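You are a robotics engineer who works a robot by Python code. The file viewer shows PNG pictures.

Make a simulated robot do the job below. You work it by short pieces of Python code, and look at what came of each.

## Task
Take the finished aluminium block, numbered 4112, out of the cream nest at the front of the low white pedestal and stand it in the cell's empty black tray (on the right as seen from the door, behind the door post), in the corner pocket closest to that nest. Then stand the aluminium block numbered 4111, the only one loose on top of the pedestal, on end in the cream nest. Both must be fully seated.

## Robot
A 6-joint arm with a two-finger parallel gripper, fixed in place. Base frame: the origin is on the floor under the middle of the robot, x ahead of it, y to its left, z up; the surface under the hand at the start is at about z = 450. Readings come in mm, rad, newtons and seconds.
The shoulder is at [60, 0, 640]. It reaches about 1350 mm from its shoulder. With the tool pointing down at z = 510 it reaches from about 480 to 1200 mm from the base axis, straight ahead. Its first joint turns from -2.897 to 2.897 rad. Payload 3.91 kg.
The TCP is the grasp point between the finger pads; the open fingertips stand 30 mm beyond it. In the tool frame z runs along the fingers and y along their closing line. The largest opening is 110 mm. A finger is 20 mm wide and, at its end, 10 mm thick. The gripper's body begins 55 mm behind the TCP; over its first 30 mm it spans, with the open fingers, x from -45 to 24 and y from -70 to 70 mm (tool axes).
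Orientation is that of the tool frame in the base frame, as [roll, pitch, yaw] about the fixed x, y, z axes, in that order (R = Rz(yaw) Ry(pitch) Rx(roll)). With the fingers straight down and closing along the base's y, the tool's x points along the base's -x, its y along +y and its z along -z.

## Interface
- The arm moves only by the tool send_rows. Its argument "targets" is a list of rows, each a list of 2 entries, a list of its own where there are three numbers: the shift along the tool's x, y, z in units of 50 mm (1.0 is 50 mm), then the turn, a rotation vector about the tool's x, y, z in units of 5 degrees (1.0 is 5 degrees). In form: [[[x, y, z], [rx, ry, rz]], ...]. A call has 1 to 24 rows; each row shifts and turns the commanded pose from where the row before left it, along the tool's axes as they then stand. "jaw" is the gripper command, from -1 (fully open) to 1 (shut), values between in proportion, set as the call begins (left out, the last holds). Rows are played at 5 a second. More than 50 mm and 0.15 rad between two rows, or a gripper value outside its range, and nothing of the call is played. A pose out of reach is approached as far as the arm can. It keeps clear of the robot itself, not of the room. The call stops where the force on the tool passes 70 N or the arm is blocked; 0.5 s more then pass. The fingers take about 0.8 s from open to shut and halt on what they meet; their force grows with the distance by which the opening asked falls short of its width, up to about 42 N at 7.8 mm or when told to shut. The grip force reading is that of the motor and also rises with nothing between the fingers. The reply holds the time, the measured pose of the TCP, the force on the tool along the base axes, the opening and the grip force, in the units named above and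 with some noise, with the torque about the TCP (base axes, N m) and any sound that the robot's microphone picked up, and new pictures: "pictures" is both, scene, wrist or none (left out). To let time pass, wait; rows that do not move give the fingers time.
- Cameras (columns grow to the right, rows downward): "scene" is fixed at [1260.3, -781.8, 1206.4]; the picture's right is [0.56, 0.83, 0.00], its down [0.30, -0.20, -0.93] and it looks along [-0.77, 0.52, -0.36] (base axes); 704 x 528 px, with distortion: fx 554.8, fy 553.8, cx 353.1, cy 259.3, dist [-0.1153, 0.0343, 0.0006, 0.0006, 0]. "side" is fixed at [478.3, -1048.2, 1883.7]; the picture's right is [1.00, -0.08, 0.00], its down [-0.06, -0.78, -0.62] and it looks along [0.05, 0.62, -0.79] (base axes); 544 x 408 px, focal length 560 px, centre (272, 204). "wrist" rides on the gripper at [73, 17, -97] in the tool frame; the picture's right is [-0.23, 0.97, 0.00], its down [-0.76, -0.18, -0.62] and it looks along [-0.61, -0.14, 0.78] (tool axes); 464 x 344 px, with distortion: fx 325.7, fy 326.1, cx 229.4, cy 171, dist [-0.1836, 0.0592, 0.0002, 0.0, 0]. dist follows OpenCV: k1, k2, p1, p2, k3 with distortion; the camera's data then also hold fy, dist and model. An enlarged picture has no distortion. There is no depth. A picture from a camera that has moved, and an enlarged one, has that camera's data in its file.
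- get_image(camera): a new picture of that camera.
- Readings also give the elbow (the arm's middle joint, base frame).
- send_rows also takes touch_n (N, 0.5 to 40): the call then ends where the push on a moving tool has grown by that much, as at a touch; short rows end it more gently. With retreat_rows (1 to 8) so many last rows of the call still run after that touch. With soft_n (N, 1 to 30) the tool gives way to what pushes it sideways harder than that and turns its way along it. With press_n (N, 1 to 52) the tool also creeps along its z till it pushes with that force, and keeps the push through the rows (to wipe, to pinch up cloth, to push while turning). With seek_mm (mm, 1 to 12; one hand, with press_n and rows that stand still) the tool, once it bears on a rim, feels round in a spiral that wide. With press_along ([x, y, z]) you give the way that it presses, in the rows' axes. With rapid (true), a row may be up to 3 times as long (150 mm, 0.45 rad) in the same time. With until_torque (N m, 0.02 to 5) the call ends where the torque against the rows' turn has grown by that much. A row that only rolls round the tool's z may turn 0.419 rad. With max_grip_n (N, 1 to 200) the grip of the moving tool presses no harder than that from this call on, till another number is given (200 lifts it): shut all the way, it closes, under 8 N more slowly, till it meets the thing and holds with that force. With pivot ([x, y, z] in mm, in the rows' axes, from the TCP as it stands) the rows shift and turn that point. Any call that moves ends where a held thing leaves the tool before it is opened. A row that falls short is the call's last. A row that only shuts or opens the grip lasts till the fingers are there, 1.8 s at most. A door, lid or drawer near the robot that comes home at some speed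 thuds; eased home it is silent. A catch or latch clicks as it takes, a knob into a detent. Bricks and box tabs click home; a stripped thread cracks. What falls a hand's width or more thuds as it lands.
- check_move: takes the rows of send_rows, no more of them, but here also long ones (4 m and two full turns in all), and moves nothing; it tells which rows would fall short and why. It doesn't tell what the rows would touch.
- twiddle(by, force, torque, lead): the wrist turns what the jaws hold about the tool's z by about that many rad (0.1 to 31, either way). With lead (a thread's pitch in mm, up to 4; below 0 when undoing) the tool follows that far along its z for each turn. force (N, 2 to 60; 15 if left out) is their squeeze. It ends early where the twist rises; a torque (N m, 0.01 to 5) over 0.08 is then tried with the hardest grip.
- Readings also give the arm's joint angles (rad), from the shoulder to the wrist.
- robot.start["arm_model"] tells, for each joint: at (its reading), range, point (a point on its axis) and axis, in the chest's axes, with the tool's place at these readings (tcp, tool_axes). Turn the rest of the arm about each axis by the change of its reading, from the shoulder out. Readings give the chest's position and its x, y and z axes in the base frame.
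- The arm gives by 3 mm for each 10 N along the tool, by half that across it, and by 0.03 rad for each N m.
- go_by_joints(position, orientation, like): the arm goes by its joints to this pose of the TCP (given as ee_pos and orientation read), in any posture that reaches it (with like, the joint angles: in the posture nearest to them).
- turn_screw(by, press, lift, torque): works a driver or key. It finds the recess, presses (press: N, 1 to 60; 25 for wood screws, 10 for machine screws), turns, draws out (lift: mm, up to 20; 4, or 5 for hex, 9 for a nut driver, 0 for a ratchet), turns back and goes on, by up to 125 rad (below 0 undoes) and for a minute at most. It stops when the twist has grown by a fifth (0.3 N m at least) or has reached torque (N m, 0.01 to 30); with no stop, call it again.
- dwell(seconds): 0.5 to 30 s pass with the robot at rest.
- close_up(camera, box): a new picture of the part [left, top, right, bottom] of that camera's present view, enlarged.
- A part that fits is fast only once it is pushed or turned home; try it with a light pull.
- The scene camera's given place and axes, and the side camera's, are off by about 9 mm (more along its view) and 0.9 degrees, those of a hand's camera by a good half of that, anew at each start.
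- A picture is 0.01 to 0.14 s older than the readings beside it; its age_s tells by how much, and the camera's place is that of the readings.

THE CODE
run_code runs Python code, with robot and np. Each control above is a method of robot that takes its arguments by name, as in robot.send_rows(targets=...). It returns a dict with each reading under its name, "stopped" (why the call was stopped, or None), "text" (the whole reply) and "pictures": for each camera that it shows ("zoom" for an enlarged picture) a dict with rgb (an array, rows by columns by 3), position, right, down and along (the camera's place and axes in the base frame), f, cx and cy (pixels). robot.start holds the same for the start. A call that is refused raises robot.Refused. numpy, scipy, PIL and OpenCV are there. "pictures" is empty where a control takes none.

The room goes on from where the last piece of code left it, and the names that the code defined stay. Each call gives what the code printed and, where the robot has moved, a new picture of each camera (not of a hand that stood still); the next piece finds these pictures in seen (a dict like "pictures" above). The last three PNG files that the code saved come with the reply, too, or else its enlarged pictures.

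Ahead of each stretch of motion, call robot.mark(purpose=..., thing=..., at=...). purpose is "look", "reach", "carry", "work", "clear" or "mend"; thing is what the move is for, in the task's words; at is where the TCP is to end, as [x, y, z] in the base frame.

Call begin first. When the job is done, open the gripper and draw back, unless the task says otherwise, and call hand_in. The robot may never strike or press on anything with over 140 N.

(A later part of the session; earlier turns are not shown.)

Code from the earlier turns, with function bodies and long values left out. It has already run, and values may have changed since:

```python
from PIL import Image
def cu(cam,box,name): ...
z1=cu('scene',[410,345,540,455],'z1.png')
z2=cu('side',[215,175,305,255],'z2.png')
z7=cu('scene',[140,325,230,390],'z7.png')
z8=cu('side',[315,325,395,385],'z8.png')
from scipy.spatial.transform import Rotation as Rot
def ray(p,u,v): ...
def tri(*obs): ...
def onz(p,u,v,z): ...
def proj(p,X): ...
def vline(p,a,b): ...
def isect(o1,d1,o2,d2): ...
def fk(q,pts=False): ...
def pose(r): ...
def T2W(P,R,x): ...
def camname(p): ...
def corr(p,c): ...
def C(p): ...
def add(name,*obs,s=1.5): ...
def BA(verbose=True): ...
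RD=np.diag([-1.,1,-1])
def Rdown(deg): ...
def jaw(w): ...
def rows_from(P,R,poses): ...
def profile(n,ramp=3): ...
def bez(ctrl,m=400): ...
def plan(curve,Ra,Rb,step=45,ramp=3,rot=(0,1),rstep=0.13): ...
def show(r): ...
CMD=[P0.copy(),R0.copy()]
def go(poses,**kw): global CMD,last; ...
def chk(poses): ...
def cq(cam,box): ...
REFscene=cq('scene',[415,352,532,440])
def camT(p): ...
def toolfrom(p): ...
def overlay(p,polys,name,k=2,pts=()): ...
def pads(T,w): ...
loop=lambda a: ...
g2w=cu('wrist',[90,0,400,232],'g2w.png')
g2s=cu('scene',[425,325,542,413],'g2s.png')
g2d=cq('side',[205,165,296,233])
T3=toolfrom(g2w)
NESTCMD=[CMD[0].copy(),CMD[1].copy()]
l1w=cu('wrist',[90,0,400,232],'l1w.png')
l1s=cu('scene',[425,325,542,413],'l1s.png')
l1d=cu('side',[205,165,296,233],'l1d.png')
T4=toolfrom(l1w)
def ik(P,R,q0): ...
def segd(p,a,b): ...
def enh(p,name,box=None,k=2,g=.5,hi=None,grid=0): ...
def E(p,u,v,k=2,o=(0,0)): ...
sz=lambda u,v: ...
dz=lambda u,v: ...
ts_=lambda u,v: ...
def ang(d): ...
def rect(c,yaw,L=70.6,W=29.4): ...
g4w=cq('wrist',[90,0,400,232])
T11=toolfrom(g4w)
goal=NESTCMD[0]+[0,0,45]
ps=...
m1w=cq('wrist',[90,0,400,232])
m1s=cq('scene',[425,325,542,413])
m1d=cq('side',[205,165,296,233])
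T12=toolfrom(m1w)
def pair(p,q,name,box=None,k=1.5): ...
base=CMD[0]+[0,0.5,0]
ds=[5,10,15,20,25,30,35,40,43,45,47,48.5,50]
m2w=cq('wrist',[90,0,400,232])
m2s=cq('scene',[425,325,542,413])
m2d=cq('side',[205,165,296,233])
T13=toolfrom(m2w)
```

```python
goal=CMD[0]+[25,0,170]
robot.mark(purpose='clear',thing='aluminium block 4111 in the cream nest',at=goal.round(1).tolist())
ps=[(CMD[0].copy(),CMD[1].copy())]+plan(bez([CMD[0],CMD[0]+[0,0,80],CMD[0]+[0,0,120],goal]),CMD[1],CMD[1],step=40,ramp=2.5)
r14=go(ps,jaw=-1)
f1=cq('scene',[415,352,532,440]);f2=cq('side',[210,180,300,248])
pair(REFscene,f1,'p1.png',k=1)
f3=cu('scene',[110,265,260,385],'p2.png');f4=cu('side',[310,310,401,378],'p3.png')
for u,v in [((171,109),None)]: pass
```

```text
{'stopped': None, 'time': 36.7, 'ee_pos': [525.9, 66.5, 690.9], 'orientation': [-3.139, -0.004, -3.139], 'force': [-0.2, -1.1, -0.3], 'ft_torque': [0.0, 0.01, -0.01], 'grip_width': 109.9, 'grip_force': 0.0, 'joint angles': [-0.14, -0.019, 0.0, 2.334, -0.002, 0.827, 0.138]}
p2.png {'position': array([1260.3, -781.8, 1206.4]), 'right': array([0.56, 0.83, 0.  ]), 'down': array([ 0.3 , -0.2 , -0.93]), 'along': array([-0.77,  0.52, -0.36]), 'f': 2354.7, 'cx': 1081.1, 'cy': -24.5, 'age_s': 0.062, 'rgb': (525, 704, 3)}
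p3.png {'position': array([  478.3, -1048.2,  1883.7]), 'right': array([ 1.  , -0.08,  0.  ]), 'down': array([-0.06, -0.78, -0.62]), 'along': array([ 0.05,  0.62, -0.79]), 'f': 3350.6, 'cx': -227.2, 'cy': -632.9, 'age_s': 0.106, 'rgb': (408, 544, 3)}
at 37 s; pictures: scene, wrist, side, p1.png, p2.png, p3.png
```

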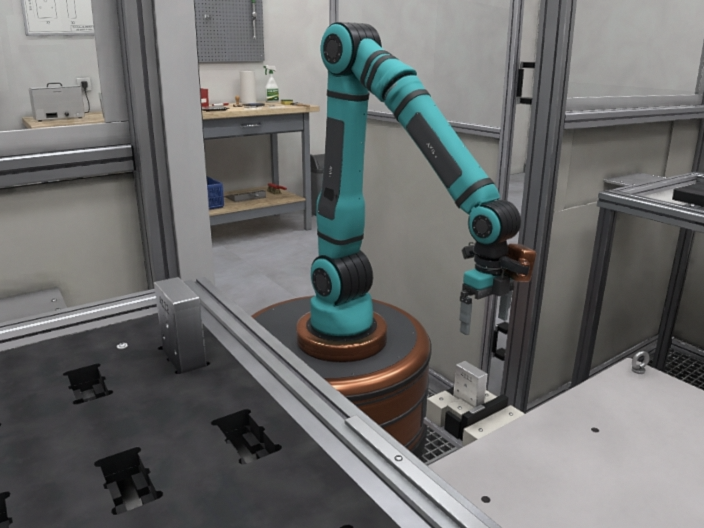

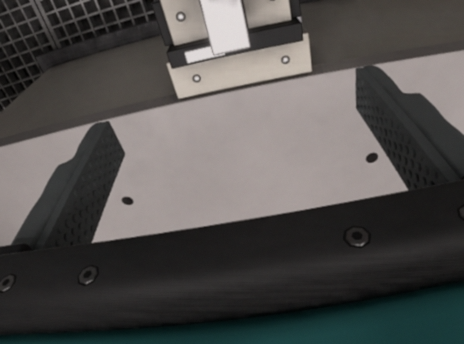

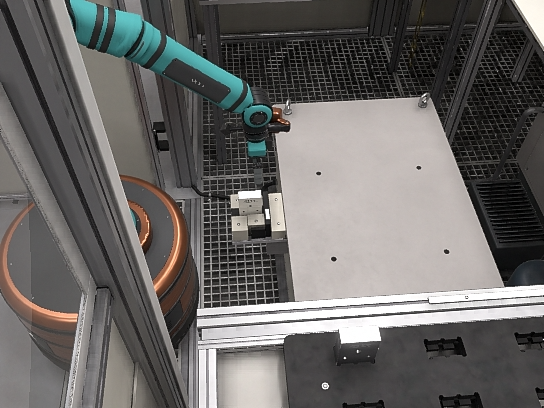

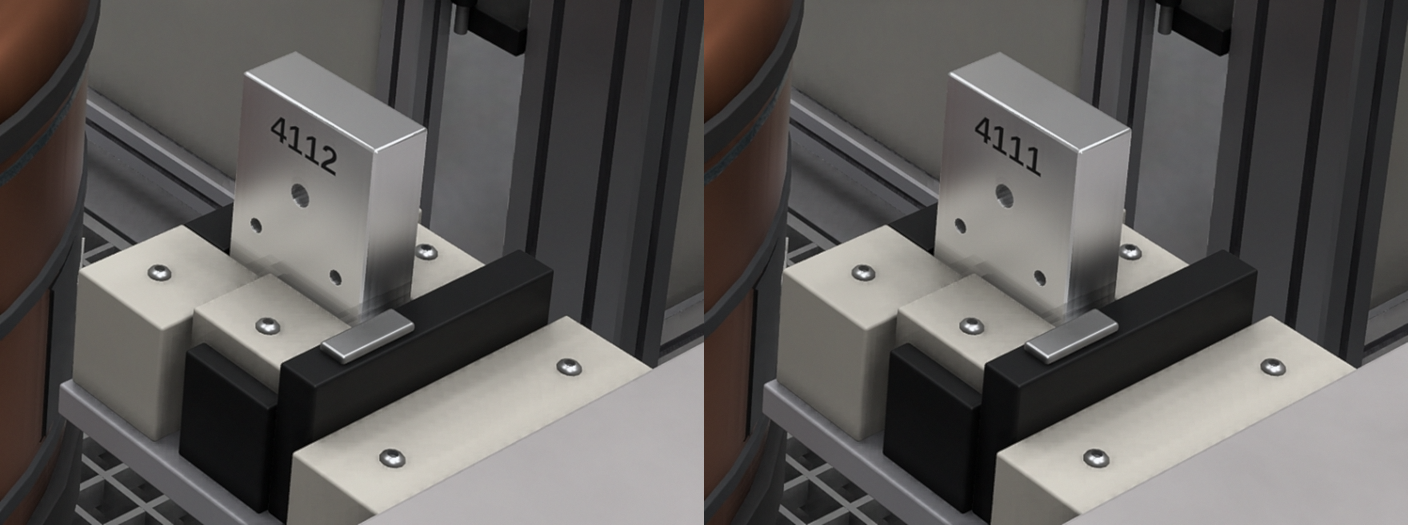

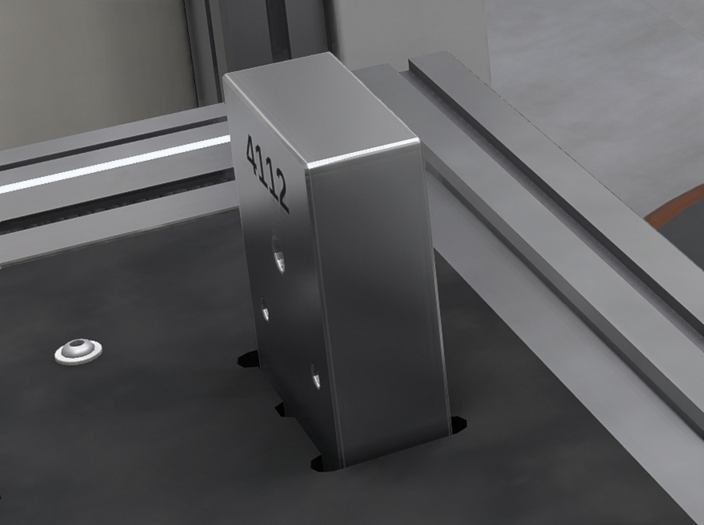

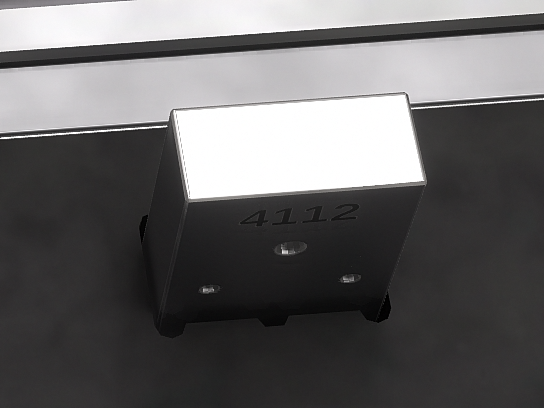

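```python
fl=np.mean([tri((C(z7),*sz(*u)[1:]),(C(z8),*dz(*v)[1:]))[0][2] for u,v in [((677,524),(325,427)),((806,693),(470,418))]])
for u,v in [((223,74),(187,201)),((331,52),(172,110)),((420,139),(407,93)),((307,167),(427,183))]:
    X,e=tri((C(f3),*u),(C(f4),*v));print(X,e,'over floor',round(X[2]-fl,1))
```

```text
[ 636.54 -640.12  962.74] [0.1, 0.1] over floor 104.8
[ 636.67 -610.93  962.6 ] [0.1, 0.1] over floor 104.7
[ 707.67 -611.23  962.97] [0.0, 0.0] over floor 105.0
[ 707.91 -639.98  962.64] [0.1, 0.1] over floor 104.7
at 37 s; pictures: none, as the robot has not moved
```

Request:
hand_in()

```text
Handed in.
```

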